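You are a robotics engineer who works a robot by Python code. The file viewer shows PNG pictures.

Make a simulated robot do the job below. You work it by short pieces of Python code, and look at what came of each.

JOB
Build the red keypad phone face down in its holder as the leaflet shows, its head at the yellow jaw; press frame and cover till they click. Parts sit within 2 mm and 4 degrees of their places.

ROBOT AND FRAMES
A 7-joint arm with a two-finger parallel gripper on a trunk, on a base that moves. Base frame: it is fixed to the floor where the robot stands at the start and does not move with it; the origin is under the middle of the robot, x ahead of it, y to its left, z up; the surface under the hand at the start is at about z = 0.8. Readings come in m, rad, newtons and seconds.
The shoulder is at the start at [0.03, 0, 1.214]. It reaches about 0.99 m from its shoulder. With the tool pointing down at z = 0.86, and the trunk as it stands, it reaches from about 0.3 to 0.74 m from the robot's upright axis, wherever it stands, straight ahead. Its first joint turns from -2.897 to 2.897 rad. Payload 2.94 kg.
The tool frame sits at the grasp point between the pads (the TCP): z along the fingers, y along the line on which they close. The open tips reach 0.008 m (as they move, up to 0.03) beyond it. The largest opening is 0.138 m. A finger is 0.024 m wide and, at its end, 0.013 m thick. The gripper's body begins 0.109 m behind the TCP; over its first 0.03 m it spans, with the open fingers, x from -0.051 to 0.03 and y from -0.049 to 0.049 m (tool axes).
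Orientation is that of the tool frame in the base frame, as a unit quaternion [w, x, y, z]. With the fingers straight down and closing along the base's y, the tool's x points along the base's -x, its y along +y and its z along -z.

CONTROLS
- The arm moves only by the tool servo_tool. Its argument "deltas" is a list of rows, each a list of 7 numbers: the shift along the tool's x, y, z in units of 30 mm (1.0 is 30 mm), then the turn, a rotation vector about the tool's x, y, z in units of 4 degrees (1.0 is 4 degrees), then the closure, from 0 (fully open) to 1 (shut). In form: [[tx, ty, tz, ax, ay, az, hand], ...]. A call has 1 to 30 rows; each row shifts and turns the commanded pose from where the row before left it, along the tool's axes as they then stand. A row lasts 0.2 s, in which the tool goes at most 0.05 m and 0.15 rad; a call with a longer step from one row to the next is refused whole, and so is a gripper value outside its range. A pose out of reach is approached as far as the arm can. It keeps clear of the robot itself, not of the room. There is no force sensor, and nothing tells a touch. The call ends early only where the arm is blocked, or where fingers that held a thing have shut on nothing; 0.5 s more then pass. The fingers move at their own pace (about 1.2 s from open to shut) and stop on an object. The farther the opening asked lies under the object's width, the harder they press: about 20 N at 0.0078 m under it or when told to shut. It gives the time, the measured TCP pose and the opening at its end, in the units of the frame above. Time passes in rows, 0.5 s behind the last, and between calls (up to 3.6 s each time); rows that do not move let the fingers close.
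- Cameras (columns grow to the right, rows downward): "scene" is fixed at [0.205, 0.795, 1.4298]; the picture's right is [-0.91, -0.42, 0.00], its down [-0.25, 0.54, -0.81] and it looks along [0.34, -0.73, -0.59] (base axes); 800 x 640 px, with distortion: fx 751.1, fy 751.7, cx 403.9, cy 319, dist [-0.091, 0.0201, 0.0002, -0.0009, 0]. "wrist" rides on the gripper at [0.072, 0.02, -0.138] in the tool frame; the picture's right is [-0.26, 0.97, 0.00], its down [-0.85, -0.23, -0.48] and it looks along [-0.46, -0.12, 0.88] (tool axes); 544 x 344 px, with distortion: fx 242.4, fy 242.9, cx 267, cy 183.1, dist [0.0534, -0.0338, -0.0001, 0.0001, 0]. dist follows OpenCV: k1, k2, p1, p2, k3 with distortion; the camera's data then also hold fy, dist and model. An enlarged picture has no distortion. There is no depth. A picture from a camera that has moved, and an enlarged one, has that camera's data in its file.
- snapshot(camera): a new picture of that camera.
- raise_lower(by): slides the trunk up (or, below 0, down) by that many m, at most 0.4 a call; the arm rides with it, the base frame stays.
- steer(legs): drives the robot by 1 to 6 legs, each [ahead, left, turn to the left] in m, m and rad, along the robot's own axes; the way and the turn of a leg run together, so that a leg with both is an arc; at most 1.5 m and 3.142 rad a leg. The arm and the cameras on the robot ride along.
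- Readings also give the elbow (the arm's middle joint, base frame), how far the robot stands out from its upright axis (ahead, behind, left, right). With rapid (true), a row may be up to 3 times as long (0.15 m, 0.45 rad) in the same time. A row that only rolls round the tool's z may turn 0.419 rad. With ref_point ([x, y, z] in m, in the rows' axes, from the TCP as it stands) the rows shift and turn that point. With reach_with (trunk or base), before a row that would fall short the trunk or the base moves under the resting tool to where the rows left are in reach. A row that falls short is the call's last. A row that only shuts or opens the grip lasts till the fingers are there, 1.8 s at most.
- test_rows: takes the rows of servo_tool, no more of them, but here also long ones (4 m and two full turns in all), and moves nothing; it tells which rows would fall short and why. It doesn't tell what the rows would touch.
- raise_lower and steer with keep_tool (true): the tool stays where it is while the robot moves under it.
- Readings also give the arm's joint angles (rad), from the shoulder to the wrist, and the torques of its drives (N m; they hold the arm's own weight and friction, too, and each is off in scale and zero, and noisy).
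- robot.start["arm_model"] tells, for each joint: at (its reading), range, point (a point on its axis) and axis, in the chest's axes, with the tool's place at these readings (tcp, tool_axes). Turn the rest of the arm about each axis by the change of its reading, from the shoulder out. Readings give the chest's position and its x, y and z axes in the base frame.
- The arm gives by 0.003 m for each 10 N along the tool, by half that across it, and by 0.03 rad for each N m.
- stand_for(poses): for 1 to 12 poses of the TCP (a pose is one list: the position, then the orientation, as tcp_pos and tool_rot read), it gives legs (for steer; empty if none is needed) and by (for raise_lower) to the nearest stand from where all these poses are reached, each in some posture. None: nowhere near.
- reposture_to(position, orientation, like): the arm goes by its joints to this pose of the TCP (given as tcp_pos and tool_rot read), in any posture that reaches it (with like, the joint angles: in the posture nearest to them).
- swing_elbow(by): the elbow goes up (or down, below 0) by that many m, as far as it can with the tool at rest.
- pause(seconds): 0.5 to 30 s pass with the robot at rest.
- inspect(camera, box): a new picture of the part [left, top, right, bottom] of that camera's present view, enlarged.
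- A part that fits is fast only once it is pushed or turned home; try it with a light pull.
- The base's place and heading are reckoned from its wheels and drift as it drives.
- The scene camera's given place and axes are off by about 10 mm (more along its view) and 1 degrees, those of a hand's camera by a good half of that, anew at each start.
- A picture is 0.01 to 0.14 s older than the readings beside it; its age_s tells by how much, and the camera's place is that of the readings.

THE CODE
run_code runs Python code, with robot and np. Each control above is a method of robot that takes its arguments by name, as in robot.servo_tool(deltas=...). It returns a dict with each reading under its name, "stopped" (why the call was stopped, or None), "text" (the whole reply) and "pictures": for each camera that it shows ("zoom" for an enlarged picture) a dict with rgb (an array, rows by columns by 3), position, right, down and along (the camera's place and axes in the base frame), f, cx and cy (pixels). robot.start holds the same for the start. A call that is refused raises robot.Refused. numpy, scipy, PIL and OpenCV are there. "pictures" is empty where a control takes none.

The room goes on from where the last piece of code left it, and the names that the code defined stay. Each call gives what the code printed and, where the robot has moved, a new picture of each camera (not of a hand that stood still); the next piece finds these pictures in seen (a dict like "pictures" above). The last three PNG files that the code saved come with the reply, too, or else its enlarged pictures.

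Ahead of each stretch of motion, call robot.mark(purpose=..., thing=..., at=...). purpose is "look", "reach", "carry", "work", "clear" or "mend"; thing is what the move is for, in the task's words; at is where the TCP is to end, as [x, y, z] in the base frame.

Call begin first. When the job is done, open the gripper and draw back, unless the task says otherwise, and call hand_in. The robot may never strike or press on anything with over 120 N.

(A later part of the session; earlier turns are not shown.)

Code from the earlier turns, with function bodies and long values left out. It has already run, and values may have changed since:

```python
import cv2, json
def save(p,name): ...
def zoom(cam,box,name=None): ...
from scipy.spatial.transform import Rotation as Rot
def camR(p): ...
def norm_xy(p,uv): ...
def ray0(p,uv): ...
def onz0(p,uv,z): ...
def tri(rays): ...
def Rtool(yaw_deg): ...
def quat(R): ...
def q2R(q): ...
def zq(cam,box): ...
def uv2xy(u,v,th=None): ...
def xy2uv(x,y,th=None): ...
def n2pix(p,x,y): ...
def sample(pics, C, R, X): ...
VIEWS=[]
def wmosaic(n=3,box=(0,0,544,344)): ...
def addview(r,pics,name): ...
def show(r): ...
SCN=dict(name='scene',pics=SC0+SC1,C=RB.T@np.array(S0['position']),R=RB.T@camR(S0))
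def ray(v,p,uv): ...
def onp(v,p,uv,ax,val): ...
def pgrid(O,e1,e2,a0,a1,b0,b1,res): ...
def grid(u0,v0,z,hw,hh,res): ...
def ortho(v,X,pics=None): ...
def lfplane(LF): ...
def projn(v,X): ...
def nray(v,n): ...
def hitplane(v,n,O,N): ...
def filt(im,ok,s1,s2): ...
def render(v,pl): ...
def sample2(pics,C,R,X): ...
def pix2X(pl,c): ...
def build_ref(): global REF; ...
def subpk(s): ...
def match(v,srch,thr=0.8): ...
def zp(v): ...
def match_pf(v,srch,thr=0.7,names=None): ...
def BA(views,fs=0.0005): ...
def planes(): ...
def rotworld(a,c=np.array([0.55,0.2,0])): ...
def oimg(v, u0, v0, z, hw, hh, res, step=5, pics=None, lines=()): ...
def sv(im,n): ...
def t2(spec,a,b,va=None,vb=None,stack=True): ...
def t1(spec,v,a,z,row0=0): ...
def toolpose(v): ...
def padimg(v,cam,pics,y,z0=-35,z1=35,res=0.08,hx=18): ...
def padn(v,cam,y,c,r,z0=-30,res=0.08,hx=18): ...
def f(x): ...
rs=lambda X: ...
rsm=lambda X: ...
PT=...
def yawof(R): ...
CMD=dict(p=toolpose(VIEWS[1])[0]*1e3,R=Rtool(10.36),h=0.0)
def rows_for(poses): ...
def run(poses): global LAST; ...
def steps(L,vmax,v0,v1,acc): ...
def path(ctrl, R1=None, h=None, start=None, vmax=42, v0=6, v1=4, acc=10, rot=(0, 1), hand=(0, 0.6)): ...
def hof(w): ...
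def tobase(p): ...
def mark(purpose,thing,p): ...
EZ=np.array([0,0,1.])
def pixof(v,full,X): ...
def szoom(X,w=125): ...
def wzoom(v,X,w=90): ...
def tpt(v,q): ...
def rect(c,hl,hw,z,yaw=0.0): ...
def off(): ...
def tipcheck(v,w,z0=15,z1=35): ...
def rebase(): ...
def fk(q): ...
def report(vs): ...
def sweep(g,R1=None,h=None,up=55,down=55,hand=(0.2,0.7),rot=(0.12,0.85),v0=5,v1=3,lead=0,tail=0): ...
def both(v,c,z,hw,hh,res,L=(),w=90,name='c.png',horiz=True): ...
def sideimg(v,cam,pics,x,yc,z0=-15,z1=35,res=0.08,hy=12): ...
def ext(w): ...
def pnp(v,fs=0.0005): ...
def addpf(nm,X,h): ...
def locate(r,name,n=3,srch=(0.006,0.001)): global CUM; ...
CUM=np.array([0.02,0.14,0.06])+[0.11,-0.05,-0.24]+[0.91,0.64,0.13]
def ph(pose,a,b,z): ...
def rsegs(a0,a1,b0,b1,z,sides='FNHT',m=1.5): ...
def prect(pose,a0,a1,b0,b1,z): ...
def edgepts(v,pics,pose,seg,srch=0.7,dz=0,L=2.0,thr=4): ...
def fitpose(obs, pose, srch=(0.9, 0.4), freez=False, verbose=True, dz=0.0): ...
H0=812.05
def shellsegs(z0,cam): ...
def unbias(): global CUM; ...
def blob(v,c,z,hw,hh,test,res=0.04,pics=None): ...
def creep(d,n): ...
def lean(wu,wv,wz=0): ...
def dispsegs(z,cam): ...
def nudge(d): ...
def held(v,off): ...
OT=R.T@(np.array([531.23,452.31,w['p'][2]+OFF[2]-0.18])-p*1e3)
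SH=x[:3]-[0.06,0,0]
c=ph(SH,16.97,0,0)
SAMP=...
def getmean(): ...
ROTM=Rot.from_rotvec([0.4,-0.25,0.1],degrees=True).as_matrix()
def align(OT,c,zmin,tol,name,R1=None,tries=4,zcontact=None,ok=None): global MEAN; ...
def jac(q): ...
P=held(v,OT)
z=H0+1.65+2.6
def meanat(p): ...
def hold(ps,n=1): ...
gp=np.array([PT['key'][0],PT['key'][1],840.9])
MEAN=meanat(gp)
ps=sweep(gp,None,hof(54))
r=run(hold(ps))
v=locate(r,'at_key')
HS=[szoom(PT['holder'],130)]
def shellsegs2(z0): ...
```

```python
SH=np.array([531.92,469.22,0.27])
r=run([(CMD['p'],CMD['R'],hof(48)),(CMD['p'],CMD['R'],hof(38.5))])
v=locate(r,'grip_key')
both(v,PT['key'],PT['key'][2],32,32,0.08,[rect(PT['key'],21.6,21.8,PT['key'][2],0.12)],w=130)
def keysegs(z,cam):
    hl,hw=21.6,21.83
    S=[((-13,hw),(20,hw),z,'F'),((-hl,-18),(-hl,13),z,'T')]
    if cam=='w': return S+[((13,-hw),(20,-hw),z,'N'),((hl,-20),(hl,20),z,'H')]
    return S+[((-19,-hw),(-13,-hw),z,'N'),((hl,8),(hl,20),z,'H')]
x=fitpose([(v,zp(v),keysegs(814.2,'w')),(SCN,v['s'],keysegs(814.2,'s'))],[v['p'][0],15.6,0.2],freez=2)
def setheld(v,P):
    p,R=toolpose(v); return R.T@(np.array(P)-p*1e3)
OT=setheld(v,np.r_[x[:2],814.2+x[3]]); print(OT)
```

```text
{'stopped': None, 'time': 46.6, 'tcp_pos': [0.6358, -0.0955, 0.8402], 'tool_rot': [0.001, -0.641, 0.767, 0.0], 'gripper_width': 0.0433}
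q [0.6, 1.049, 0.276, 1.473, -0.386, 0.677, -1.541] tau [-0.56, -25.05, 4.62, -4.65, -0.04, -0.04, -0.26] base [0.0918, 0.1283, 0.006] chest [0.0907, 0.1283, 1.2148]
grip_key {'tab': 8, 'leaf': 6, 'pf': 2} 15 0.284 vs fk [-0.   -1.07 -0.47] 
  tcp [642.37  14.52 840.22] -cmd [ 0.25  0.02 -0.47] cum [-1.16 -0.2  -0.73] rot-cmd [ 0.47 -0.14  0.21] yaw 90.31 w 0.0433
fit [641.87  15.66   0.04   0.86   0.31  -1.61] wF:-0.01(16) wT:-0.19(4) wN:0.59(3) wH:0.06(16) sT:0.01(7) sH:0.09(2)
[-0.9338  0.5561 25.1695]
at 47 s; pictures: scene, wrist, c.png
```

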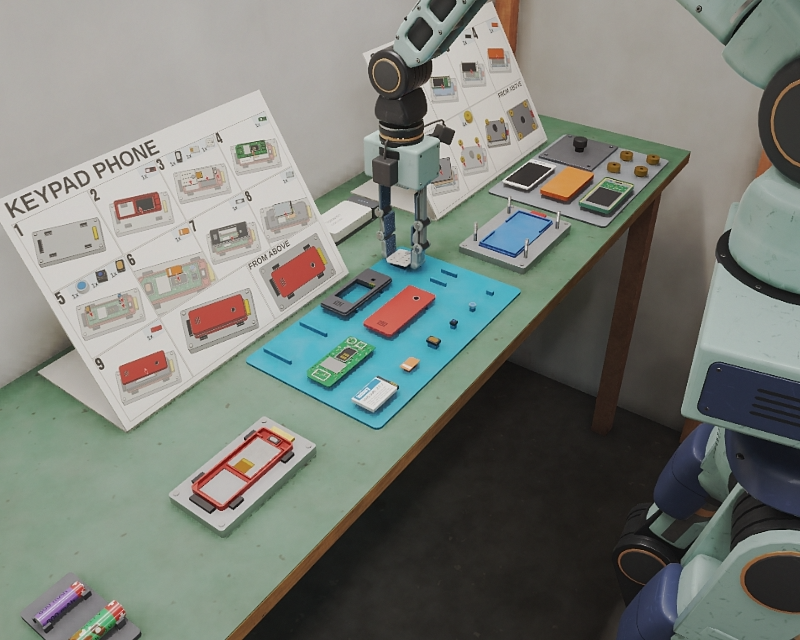

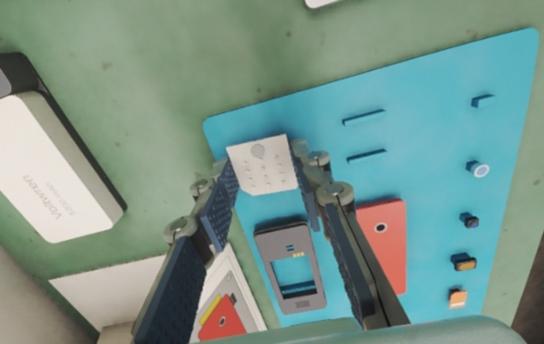

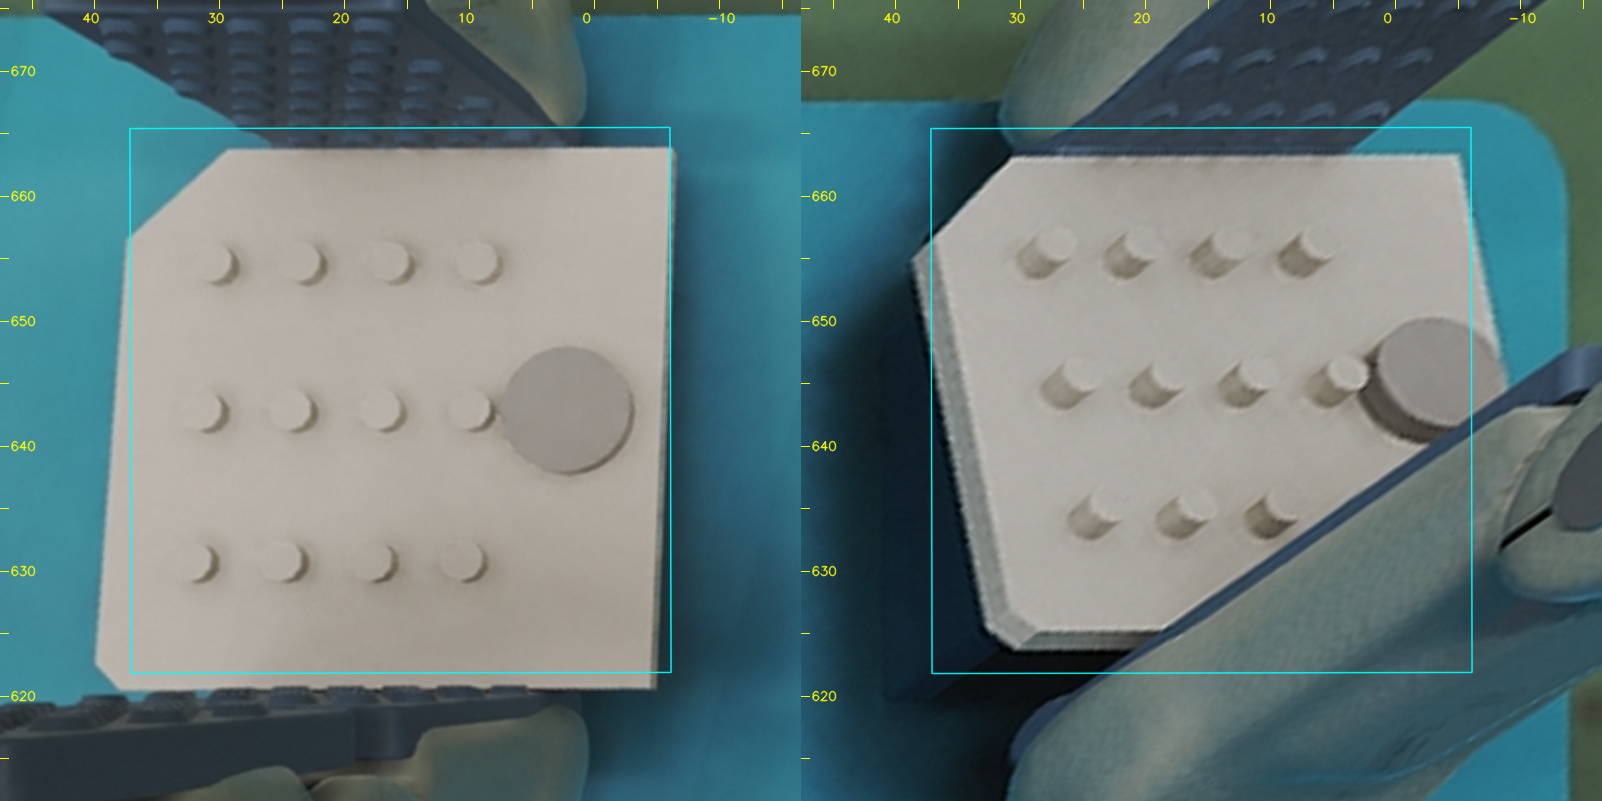

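```python
mark('mend','keypad',CMD['p'])
r=run([(CMD['p'],CMD['R'],hof(47.5))]*2)
v=locate(r,'key_open')
both(v,PT['key'],PT['key'][2],32,32,0.08,[rect(PT['key'],21.6,21.8,PT['key'][2],0.12)],w=130)
x=fitpose([(v,zp(v),keysegs(814.2,'w')),(SCN,v['s'],keysegs(814.2,'s'))],[v['p'][0],15.6,0.2],freez=2)
```

```text
{'stopped': None, 'time': 47.4, 'tcp_pos': [0.6358, -0.0955, 0.8402], 'tool_rot': [0.001, -0.641, 0.767, 0.0], 'gripper_width': 0.0472}
q [0.6, 1.049, 0.276, 1.473, -0.386, 0.677, -1.541] tau [-0.68, -24.99, 4.11, -4.67, -0.04, -0.05, -0.18] base [0.0918, 0.1283, 0.006] chest [0.0907, 0.1283, 1.2148]
key_open {'tab': 8, 'leaf': 6, 'pf': 2} 15 0.303 vs fk [-0.   -0.01  0.  ] 
  tcp [642.37  14.51 840.23] -cmd [-0.   -0.01  0.  ] cum [-1.16 -0.21 -0.73] rot-cmd [ 0.47 -0.14  0.21] yaw 90.31 w 0.0472
fit [641.96  15.63   0.01  -0.06  -0.02  -0.06] wF:0.05(16) wT:-0.01(15) wN:-0.10(3) wH:-0.00(19) sF:-0.02(16) sT:0.00(15) sN:-0.19(2) sH:0.01(5)
at 47 s; pictures: scene, wrist, c.png
```

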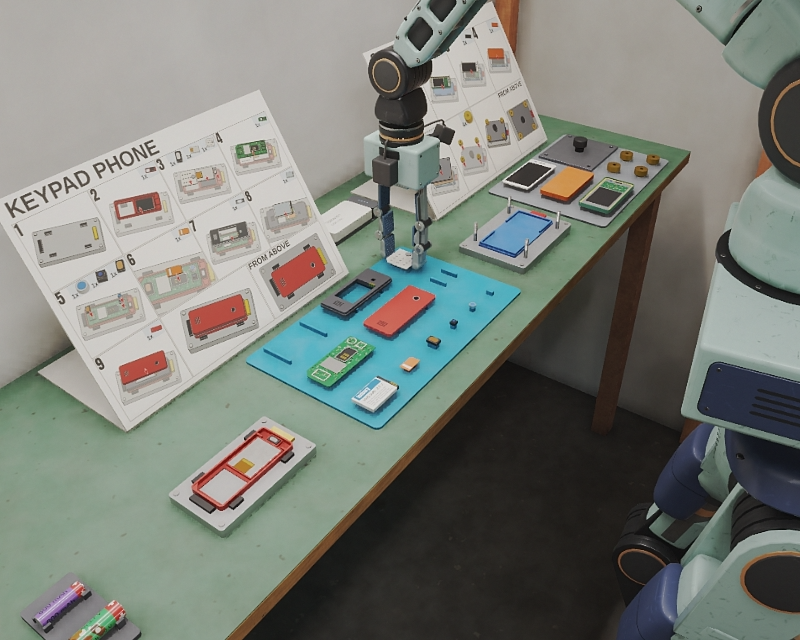

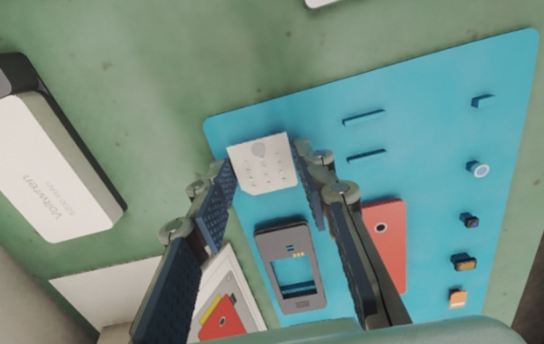

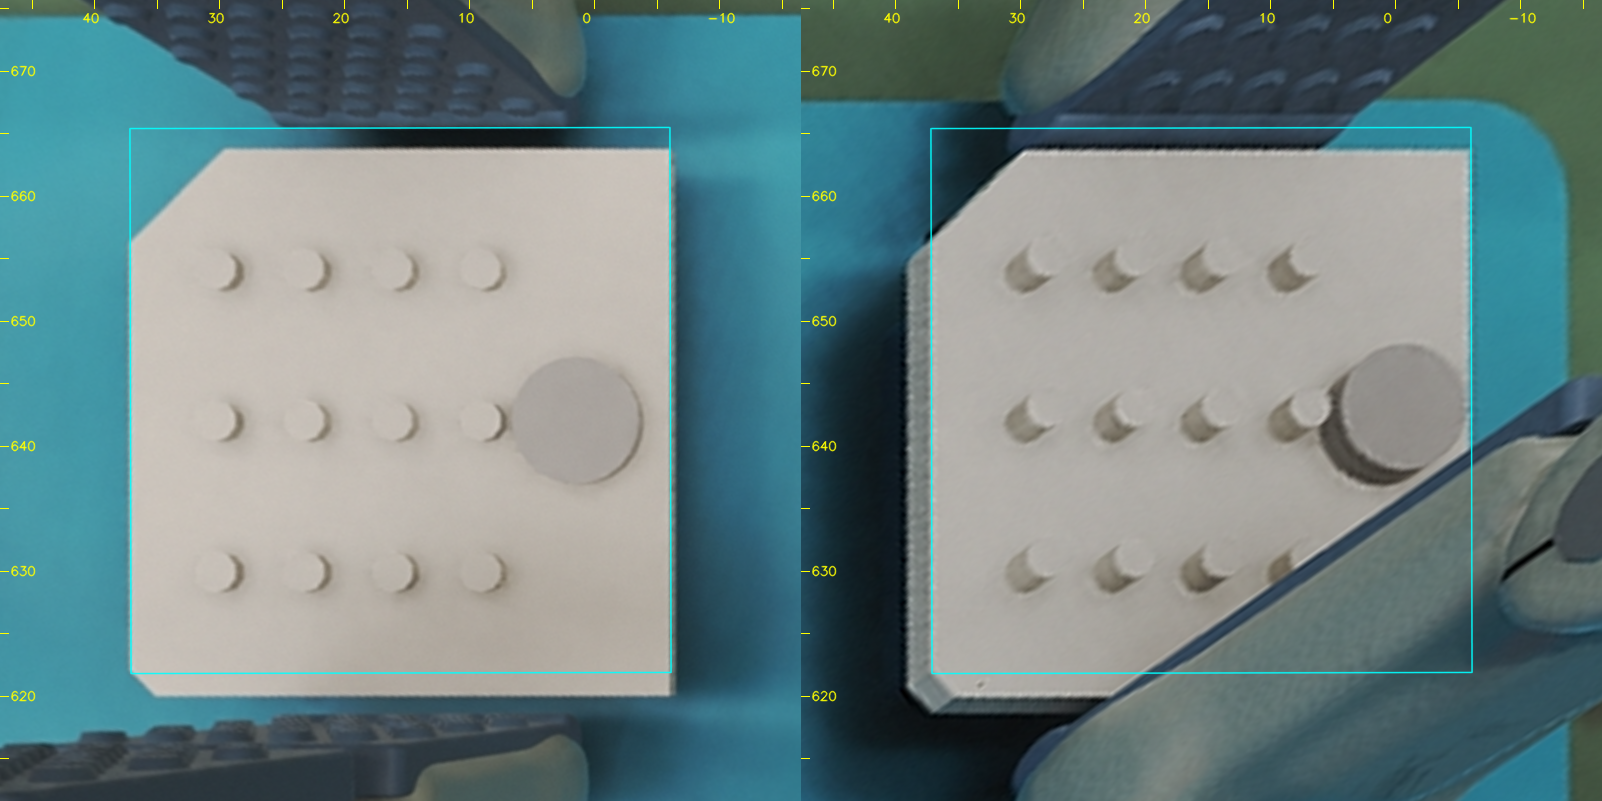

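```python
r=run([(CMD['p'],CMD['R'],hof(39.5))]*2)
v=locate(r,'grip_key2')
both(v,PT['key'],PT['key'][2],32,32,0.08,[rect([641.96,15.63],21.6,21.8,PT['key'][2],0.0)],w=130)
x=fitpose([(v,zp(v),keysegs(814.2,'w')),(SCN,v['s'],keysegs(814.2,'s'))],[641.96,15.6,0.0],freez=2)
OT=setheld(v,np.r_[x[:2],814.2+x[3]]); print(OT)
```

```text
{'stopped': None, 'time': 48.2, 'tcp_pos': [0.6358, -0.0955, 0.8402], 'tool_rot': [0.0, -0.641, 0.767, 0.001], 'gripper_width': 0.0434}
q [0.6, 1.049, 0.276, 1.473, -0.386, 0.677, -1.541] tau [-0.7, -24.81, 4.49, -5.35, -0.02, -0.03, -0.2] base [0.0918, 0.1283, 0.006] chest [0.0907, 0.1283, 1.2148]
grip_key2 {'tab': 8, 'leaf': 6, 'pf': 2} 15 0.295 vs fk [-0.01  0.01 -0.02] 
  tcp [642.37  14.53 840.2 ] -cmd [-0.01  0.01 -0.02] cum [-1.16 -0.2  -0.75] rot-cmd [ 0.47 -0.14  0.22] yaw 90.32 w 0.0434
fit [642.44  15.63  -0.25   0.21  -0.41   1.  ] wF:0.07(16) wT:-0.09(11) wN:-0.04(3) wH:0.03(19) sF:-0.02(12) sT:0.00(13) sN:-0.06(2) sH:0.00(5)
[-0.8983 -0.0172 25.7989]
at 48 s; pictures: scene, wrist, c.png
```

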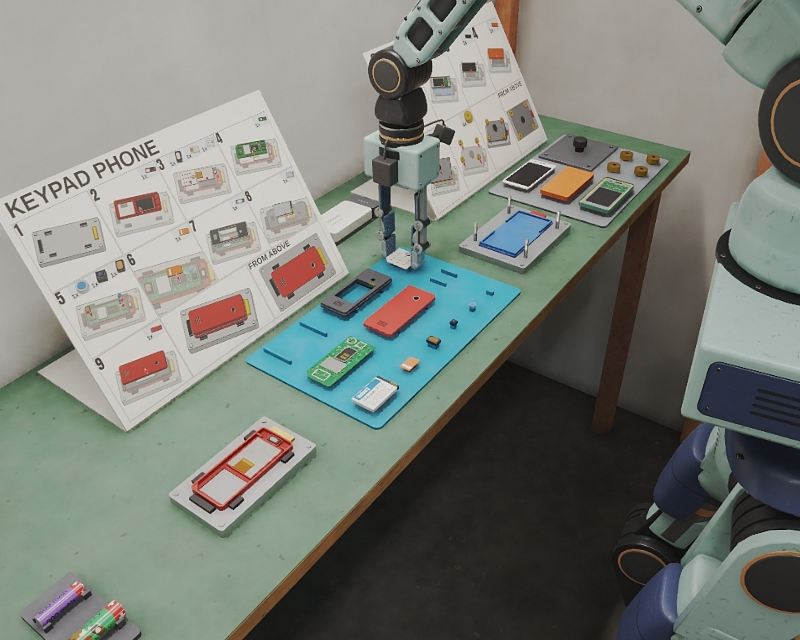

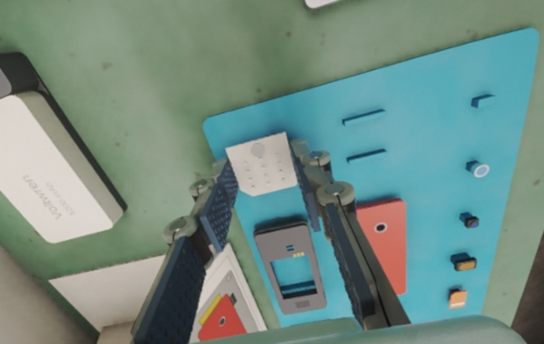

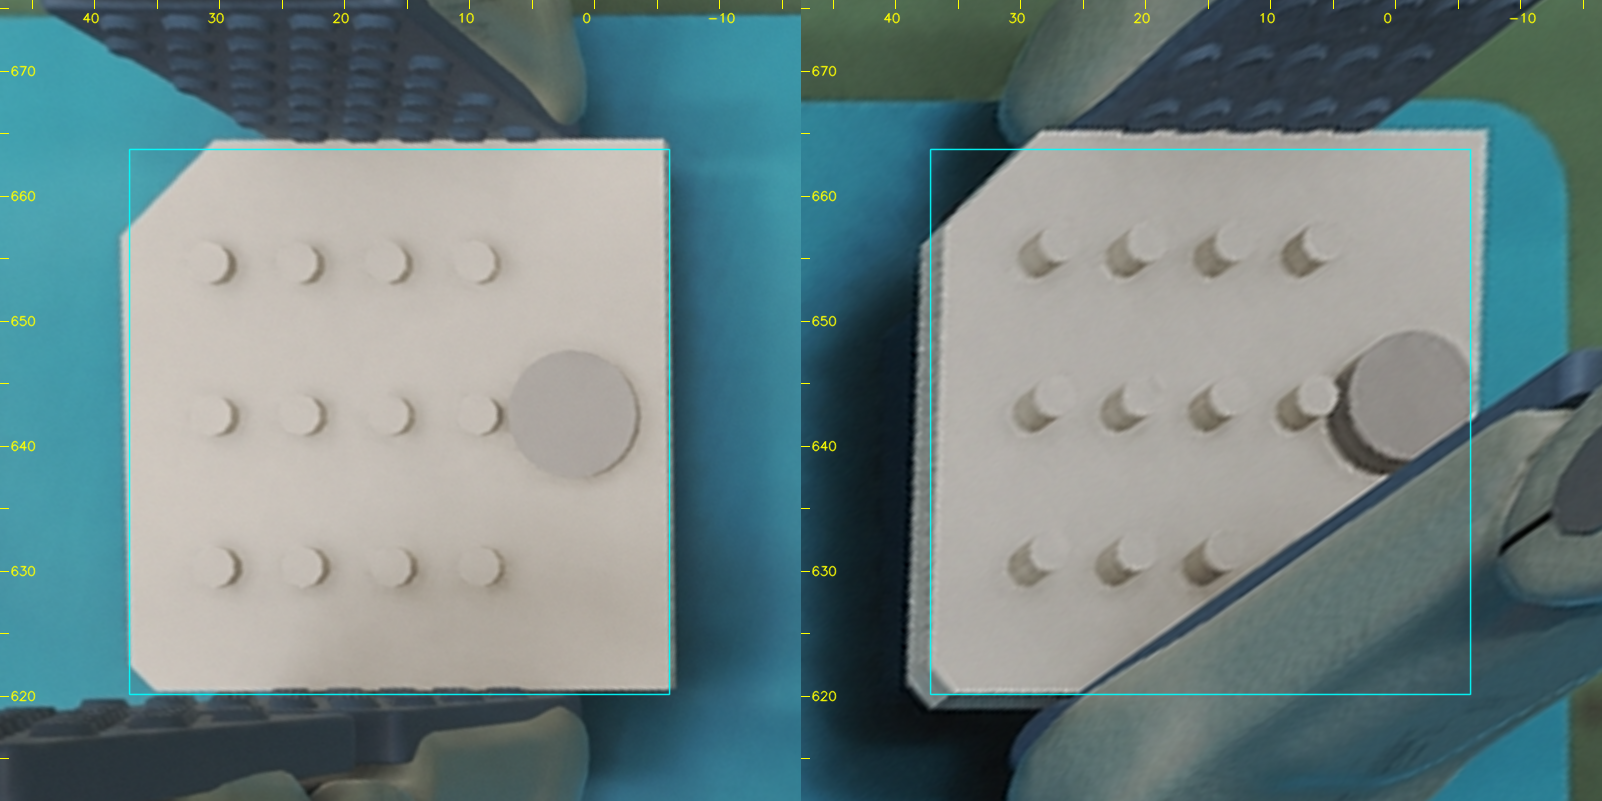

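```python
def edgepts(v,pics,pose,seg,srch=0.7,dz=0,L=2.0,thr=4):
    (a0,b0),(a1,b1),z,_=seg; zz=lambda a,b: z+dz+(0.01*(pose[4]*a+pose[5]*b) if len(pose)>4 else 0)
    P0=ph(pose,a0,b0,zz(a0,b0));P1=ph(pose,a1,b1,zz(a1,b1)); ln=np.linalg.norm(P1-P0); e1=(P1-P0)/ln; e2=np.cross(EZ,e1); res=0.04
    X=pgrid(P0*1e-3,e1,e2,0,ln*1e-3,-(srch+0.4)*1e-3,(srch+0.4)*1e-3,res*1e-3)
    im,ok=sample2(pics,v['C'],v['R'],X); n=max(1,int(ln/L)); out=[]
    for c in np.array_split(np.arange(im.shape[1]),n):
        if not ok[:,c].all(): continue
        pr=cv2.GaussianBlur(im[:,c].mean(1).astype(np.float32),(1,0),sigmaX=0.01,sigmaY=2); g=np.linalg.norm(np.gradient(pr,axis=0),axis=1)
        t=np.arange(len(g))*res-(srch+0.4); pk=[i for i in range(1,len(g)-1) if g[i]>=g[i-1] and g[i]>g[i+1] and abs(t[i])<=srch and g[i]>thr*0.4]
        if not pk: continue
        i=max(pk,key=lambda i:g[i]*np.exp(-0.5*(t[i]/srch)**2)); d=t[i]+res*0.5*(g[i-1]-g[i+1])/(g[i-1]-2*g[i]+g[i+1])
        out.append(P0+e1*c.mean()*res+e2*d)
    return np.array(out).reshape(-1,3)
x=fitpose([(v,zp(v),keysegs(814.7,'w')),(SCN,v['s'],keysegs(814.7,'s'))],[642.3,15.6,0.1],freez=2,srch=(0.9,0.6,0.4,0.3))
OT=setheld(v,np.r_[x[:2],814.7+x[3]]); print(OT)
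def carry(OT,c,z,thing,R1=None,up=45,down=45):
    global MEAN
    MEAN=getmean(); unbias(); R=CMD['R'] if R1 is None else R1
    Re=ROTM@R1 if R1 is not None else Rot.from_rotvec([0.2*np.clip((450-CMD['p'][1])/435,0,1),0,0],degrees=True).as_matrix()@toolpose(VIEWS[-1])[1]
    g=np.r_[np.array(c[:2])-(Re@OT)[:2],z]
    ps=sweep(g,R1,up=up,down=down,v0=3,v1=2.5); mark('carry',thing,g); return run(hold(ps,2))
c=ph(SH,-31.7,0,0)
r=carry(OT,c,851.0,'keypad')
v=locate(r,'key_over'); SAMP.append(CUM.copy())
P=held(v,OT); z=P[2]; print('held',P[:2]-c[:2])
both(v,c,z,32,32,0.08,[prect(SH,-54.98,-8.95,-22.47,22.47,z)],w=130)
x=fitpose([(v,zp(v),keysegs(z,'w')),(SCN,v['s'],keysegs(z,'s')[:3])],np.r_[P[:2],0.2],freez=2,srch=(0.9,0.6,0.4,0.3)); print(x[:2]-c[:2])
```

```text
fit [642.29  15.72   0.19  -0.02  -0.12   2.94] wF:0.04(16) wT:-0.01(15) wN:-0.01(3) wH:-0.00(20) sF:0.00(16) sT:0.01(15) sN:-0.05(3) sH:0.00(6)
[-0.9857  0.1344 25.5358]
{'stopped': None, 'time': 52.5, 'tcp_pos': [0.6138, 0.4022, 0.8491], 'tool_rot': [0.001, -0.641, 0.767, 0.0], 'gripper_width': 0.0434}
q [-0.337, 1.025, 0.243, 1.475, -0.326, 0.682, -0.667] tau [-0.64, -25.48, 3.99, -4.88, -0.08, 0.01, -0.19] base [0.0918, 0.1283, 0.006] chest [0.0907, 0.1283, 1.2148]
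key_over {'tab': 17, 'leaf': 0, 'pf': 0} 17 0.166 vs fk [ 0.37 -0.03  0.03] 
  tcp [530.91 499.7  850.32] -cmd [-0.95  0.07 -0.68] cum [-1.15  0.2  -1.14] rot-cmd [ 0.49 -0.11  0.2 ] yaw 90.3 w 0.0434
held [-0.9563 -0.0106]
fit [530.76 500.88   0.22   0.02  -0.21   2.69] wF:0.05(16) wT:-0.00(15) wN:0.02(3) wH:-0.01(20) sF:-0.03(16) sT:0.01(15) sN:-0.06(3)
[-1.0129 -0.037 ]
at 53 s; pictures: scene, wrist, c.png
```

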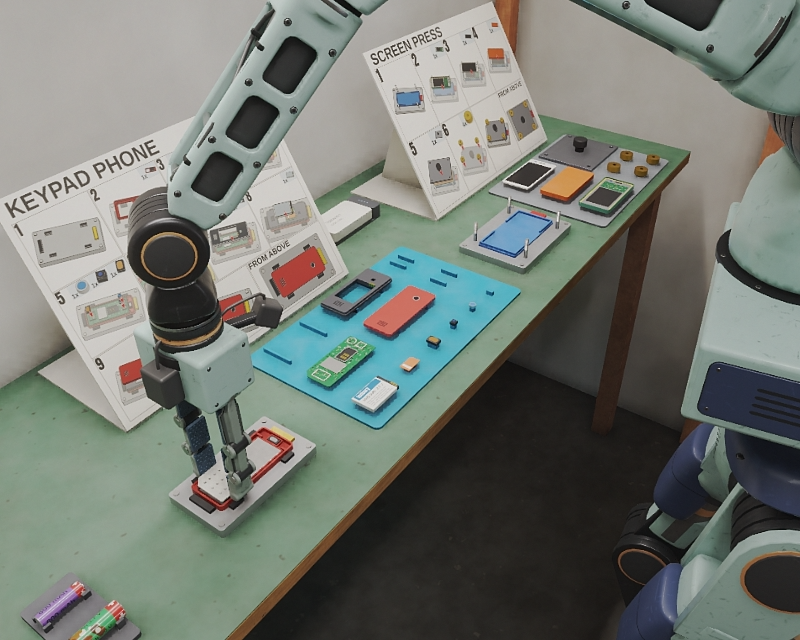

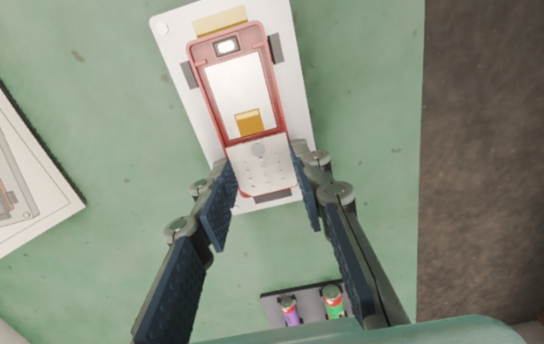

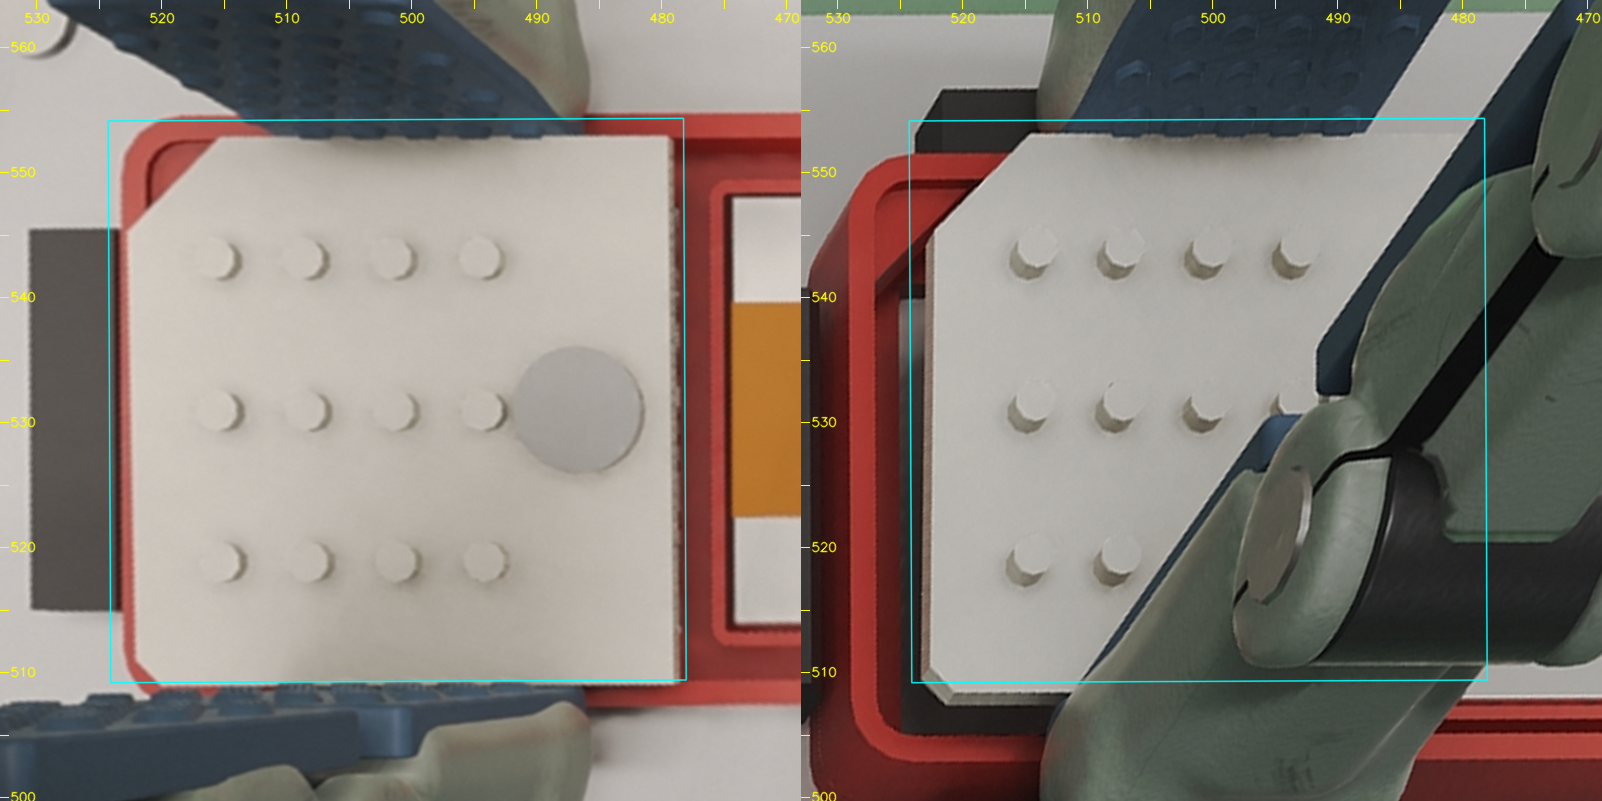

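```python
OT=setheld(v,np.r_[x[:2],z+x[3]])
def getmean():
    w=0.65**np.arange(len(SAMP))[::-1]; return (np.array(SAMP)*w[:,None]).sum(0)/w.sum()
def step(d,name):
    r=run(creep(d,1)*4); v=locate(r,name); SAMP.append(CUM.copy()); print('held',(held(v,OT)[:2]-c[:2]).round(2),'z',v['p'][2].round(2)); return v
v=step([0.85,0,0.1],'key_a')
```

```text
{'stopped': None, 'time': 53.4, 'tcp_pos': [0.6149, 0.4012, 0.8492], 'tool_rot': [0.0, -0.641, 0.767, 0.001], 'gripper_width': 0.0434}
q [-0.335, 1.026, 0.243, 1.471, -0.326, 0.684, -0.668] tau [-0.51, -25.65, 4.15, -4.95, -0.03, -0.07, -0.18] base [0.0918, 0.1283, 0.006] chest [0.0907, 0.1283, 1.2148]
key_a {'tab': 17, 'leaf': 0, 'pf': 0} 17 0.192 vs fk [-0.56  0.12 -0.29] 
  tcp [532.2  499.45 850.42] -cmd [ 0.44 -0.25 -0.  ] cum [-0.71 -0.05 -1.14] rot-cmd [ 0.46 -0.12  0.21] yaw 90.31 w 0.0434
held [ 0.28 -0.3 ] z 850.42
at 53 s; pictures: scene, wrist, 598_zoom.png, 599_zoom.png, 600_zoom.png
```

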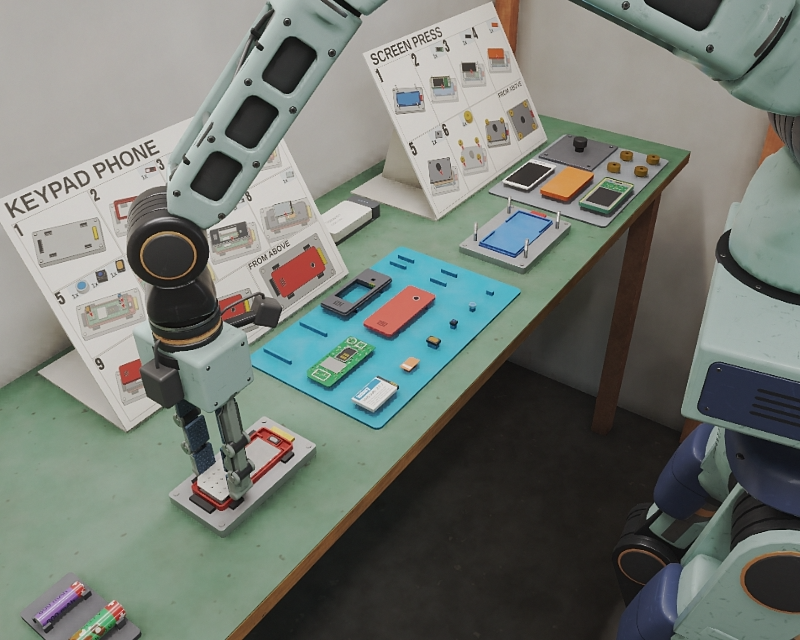

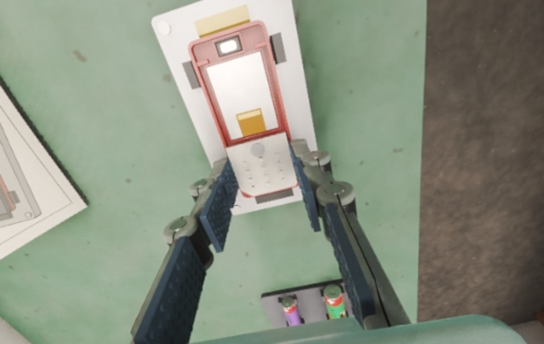

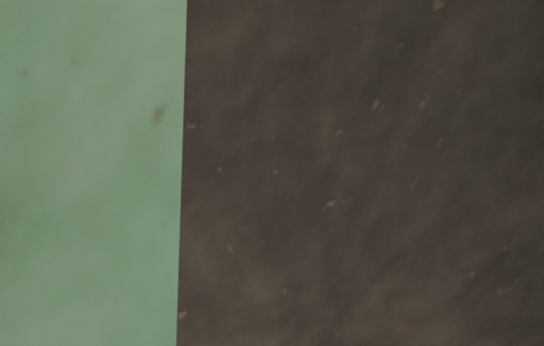

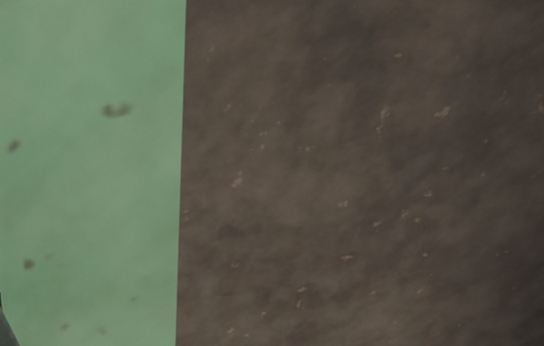

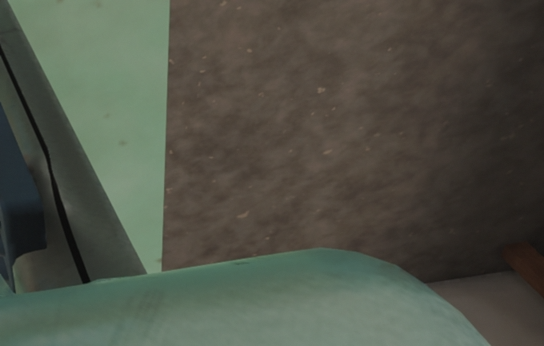

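```python
mark('clear','keypad',CMD['p'])
r=run([(CMD['p'],CMD['R'],hof(52))]*2)
v=locate(r,'key_rel')
z=H0+2.95
both(v,c,z,32,32,0.08,[prect(SH,-31.5-21.6,-31.5+21.6,-21.83,21.83,z)],w=130)
x=fitpose([(v,zp(v),keysegs(z,'w')),(SCN,v['s'],keysegs(z,'s')[:2])],np.r_[held(v,OT)[:2],0.2],freez=2,srch=(0.6,0.4,0.3)); print(x[:2]-c[:2])
```

```text
{'stopped': None, 'time': 54.2, 'tcp_pos': [0.6155, 0.4009, 0.851], 'tool_rot': [0.0, -0.641, 0.767, 0.001], 'gripper_width': 0.0519}
q [-0.335, 1.026, 0.244, 1.471, -0.326, 0.686, -0.668] tau [-0.62, -25.12, 4.23, -5.22, -0.05, 0.03, -0.13] base [0.0918, 0.1283, 0.006] chest [0.0907, 0.1282, 1.2148]
key_rel {'tab': 15, 'leaf': 0, 'pf': 0} 15 0.128 vs fk [ 0.8  -0.05  0.54] 
  tcp [532.32 499.47 851.04] -cmd [0.12 0.02 0.62] cum [-0.59 -0.04 -0.52] rot-cmd [ 0.48 -0.11  0.21] yaw 90.31 w 0.0519
fit [531.93 500.64   0.06   0.34  -0.16  -0.63] wF:0.04(16) wT:0.02(15) wN:-0.07(3) wH:-0.03(20) sF:-0.02(16) sT:0.02(15)
[ 0.1595 -0.2834]
at 54 s; pictures: scene, wrist, c.png
```

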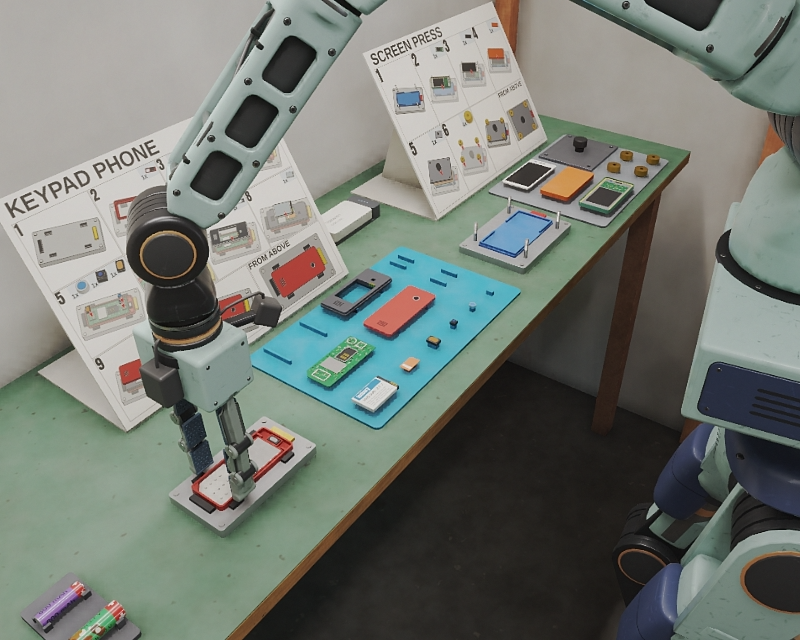

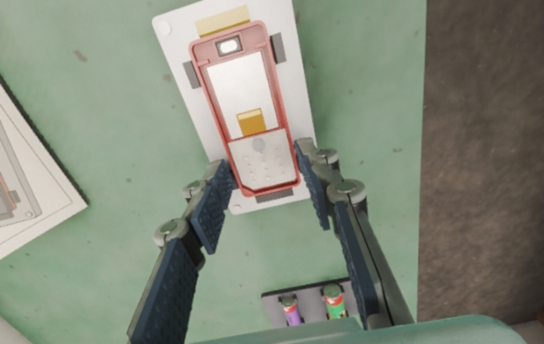

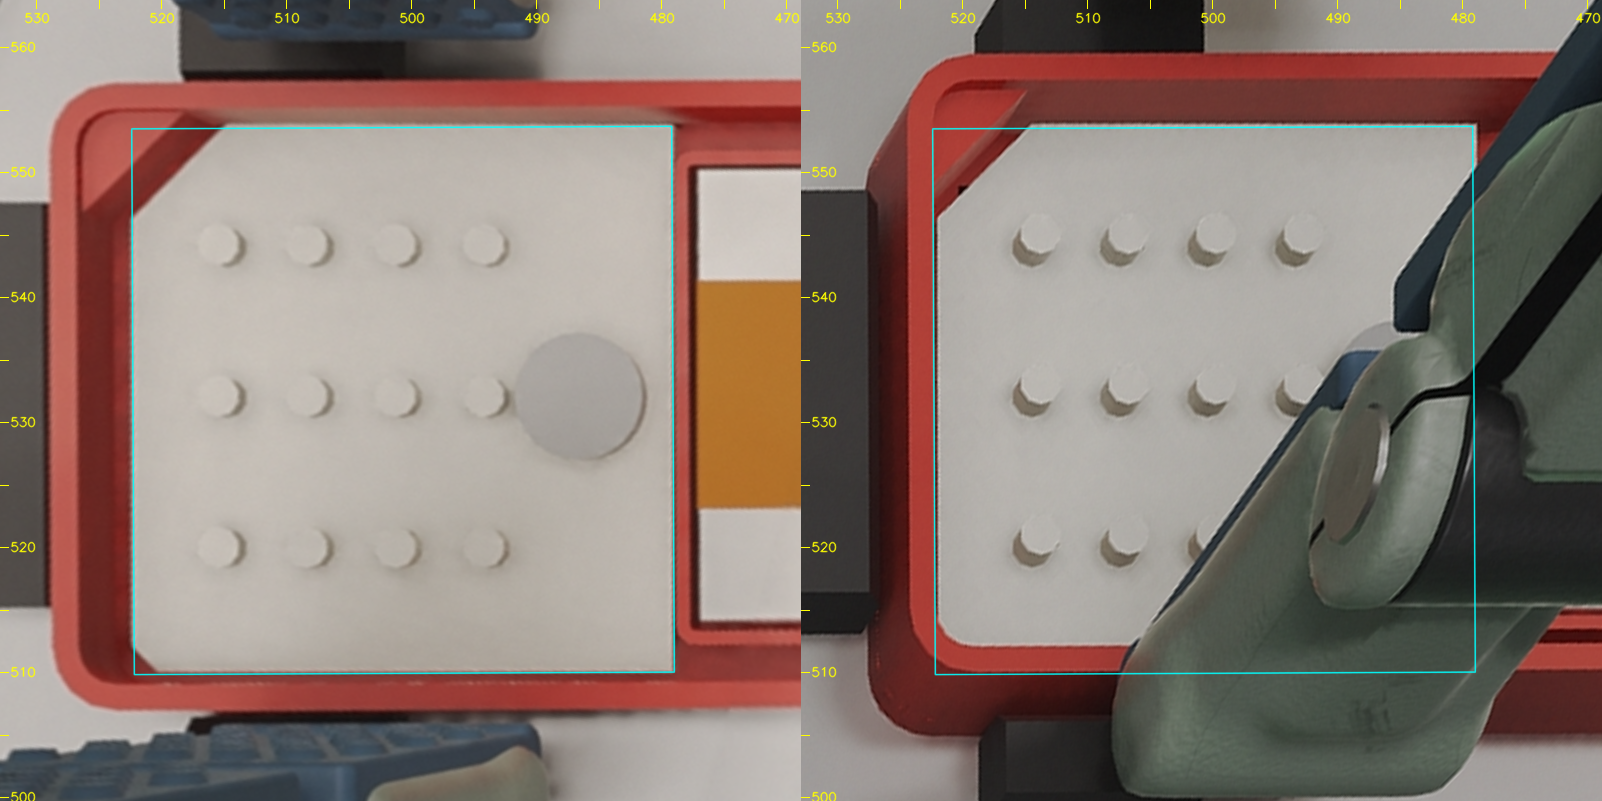

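```python
def meanat(p):
    m=getmean().copy(); f=np.clip((450-p[1])/435,0,1); return m+f*np.array([0.25,0.4,0.3])+(p[0]-532)*np.array([-0.006,0,0])
def reach(gp,thing,w,R1=None):
    global MEAN
    MEAN=meanat(gp); unbias(); ps=sweep(gp,R1,hof(w)); mark('reach',thing,gp); return run(hold(ps,2))
gp=np.array([PT['board'][0],PT['board'][1],838.9])
r=reach(gp,'circuit board',53)
v=locate(r,'at_board'); print('want',gp)
both(v,PT['board'],PT['board'][2],56,30,0.08,[rect(PT['board'],48.6,22,PT['board'][2],0.12)],w=180,horiz=False)
HS=[szoom(PT['holder'],130)]
x=fitpose([(SCN,HS,shellsegs2(H0))],SH)
sv(oimg(SCN,531,469,H0+3.2,64,30,0.1,pics=HS,lines=[prect(SH,-31.5-21.6,-31.5+21.6,-21.83,21.83,H0+3.2)]),'a.png')
```

```text
{'stopped': None, 'time': 57.3, 'tcp_pos': [0.6048, 0.1625, 0.8385], 'tool_rot': [0.001, -0.641, 0.767, 0.0], 'gripper_width': 0.0519}
q [0.094, 0.911, 0.199, 1.794, -0.344, 0.471, -1.051] tau [-0.59, -21.3, 3.77, -4.12, -0.12, -0.12, -0.2] base [0.0918, 0.1283, 0.006] chest [0.0908, 0.1285, 1.2141]
at_board {'tab': 9, 'leaf': 10, 'pf': 5} 24 0.235 vs fk [-1.19  0.   -1.35] 
  tcp [564.87 262.33 838.91] -cmd [-0.13 -0.12  0.01] cum [-0.93  0.16 -0.73] rot-cmd [ 0.47 -0.13  0.23] yaw 90.33 w 0.0519
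want [564.9924 262.447  838.9   ]
fit [531.87 469.22   0.37   0.     0.     0.  ] sF:0.11(50) sH:-0.05(18) sN:-0.10(49) sT:0.10(17)
at 57 s; pictures: scene, wrist, c.png, a.png
```

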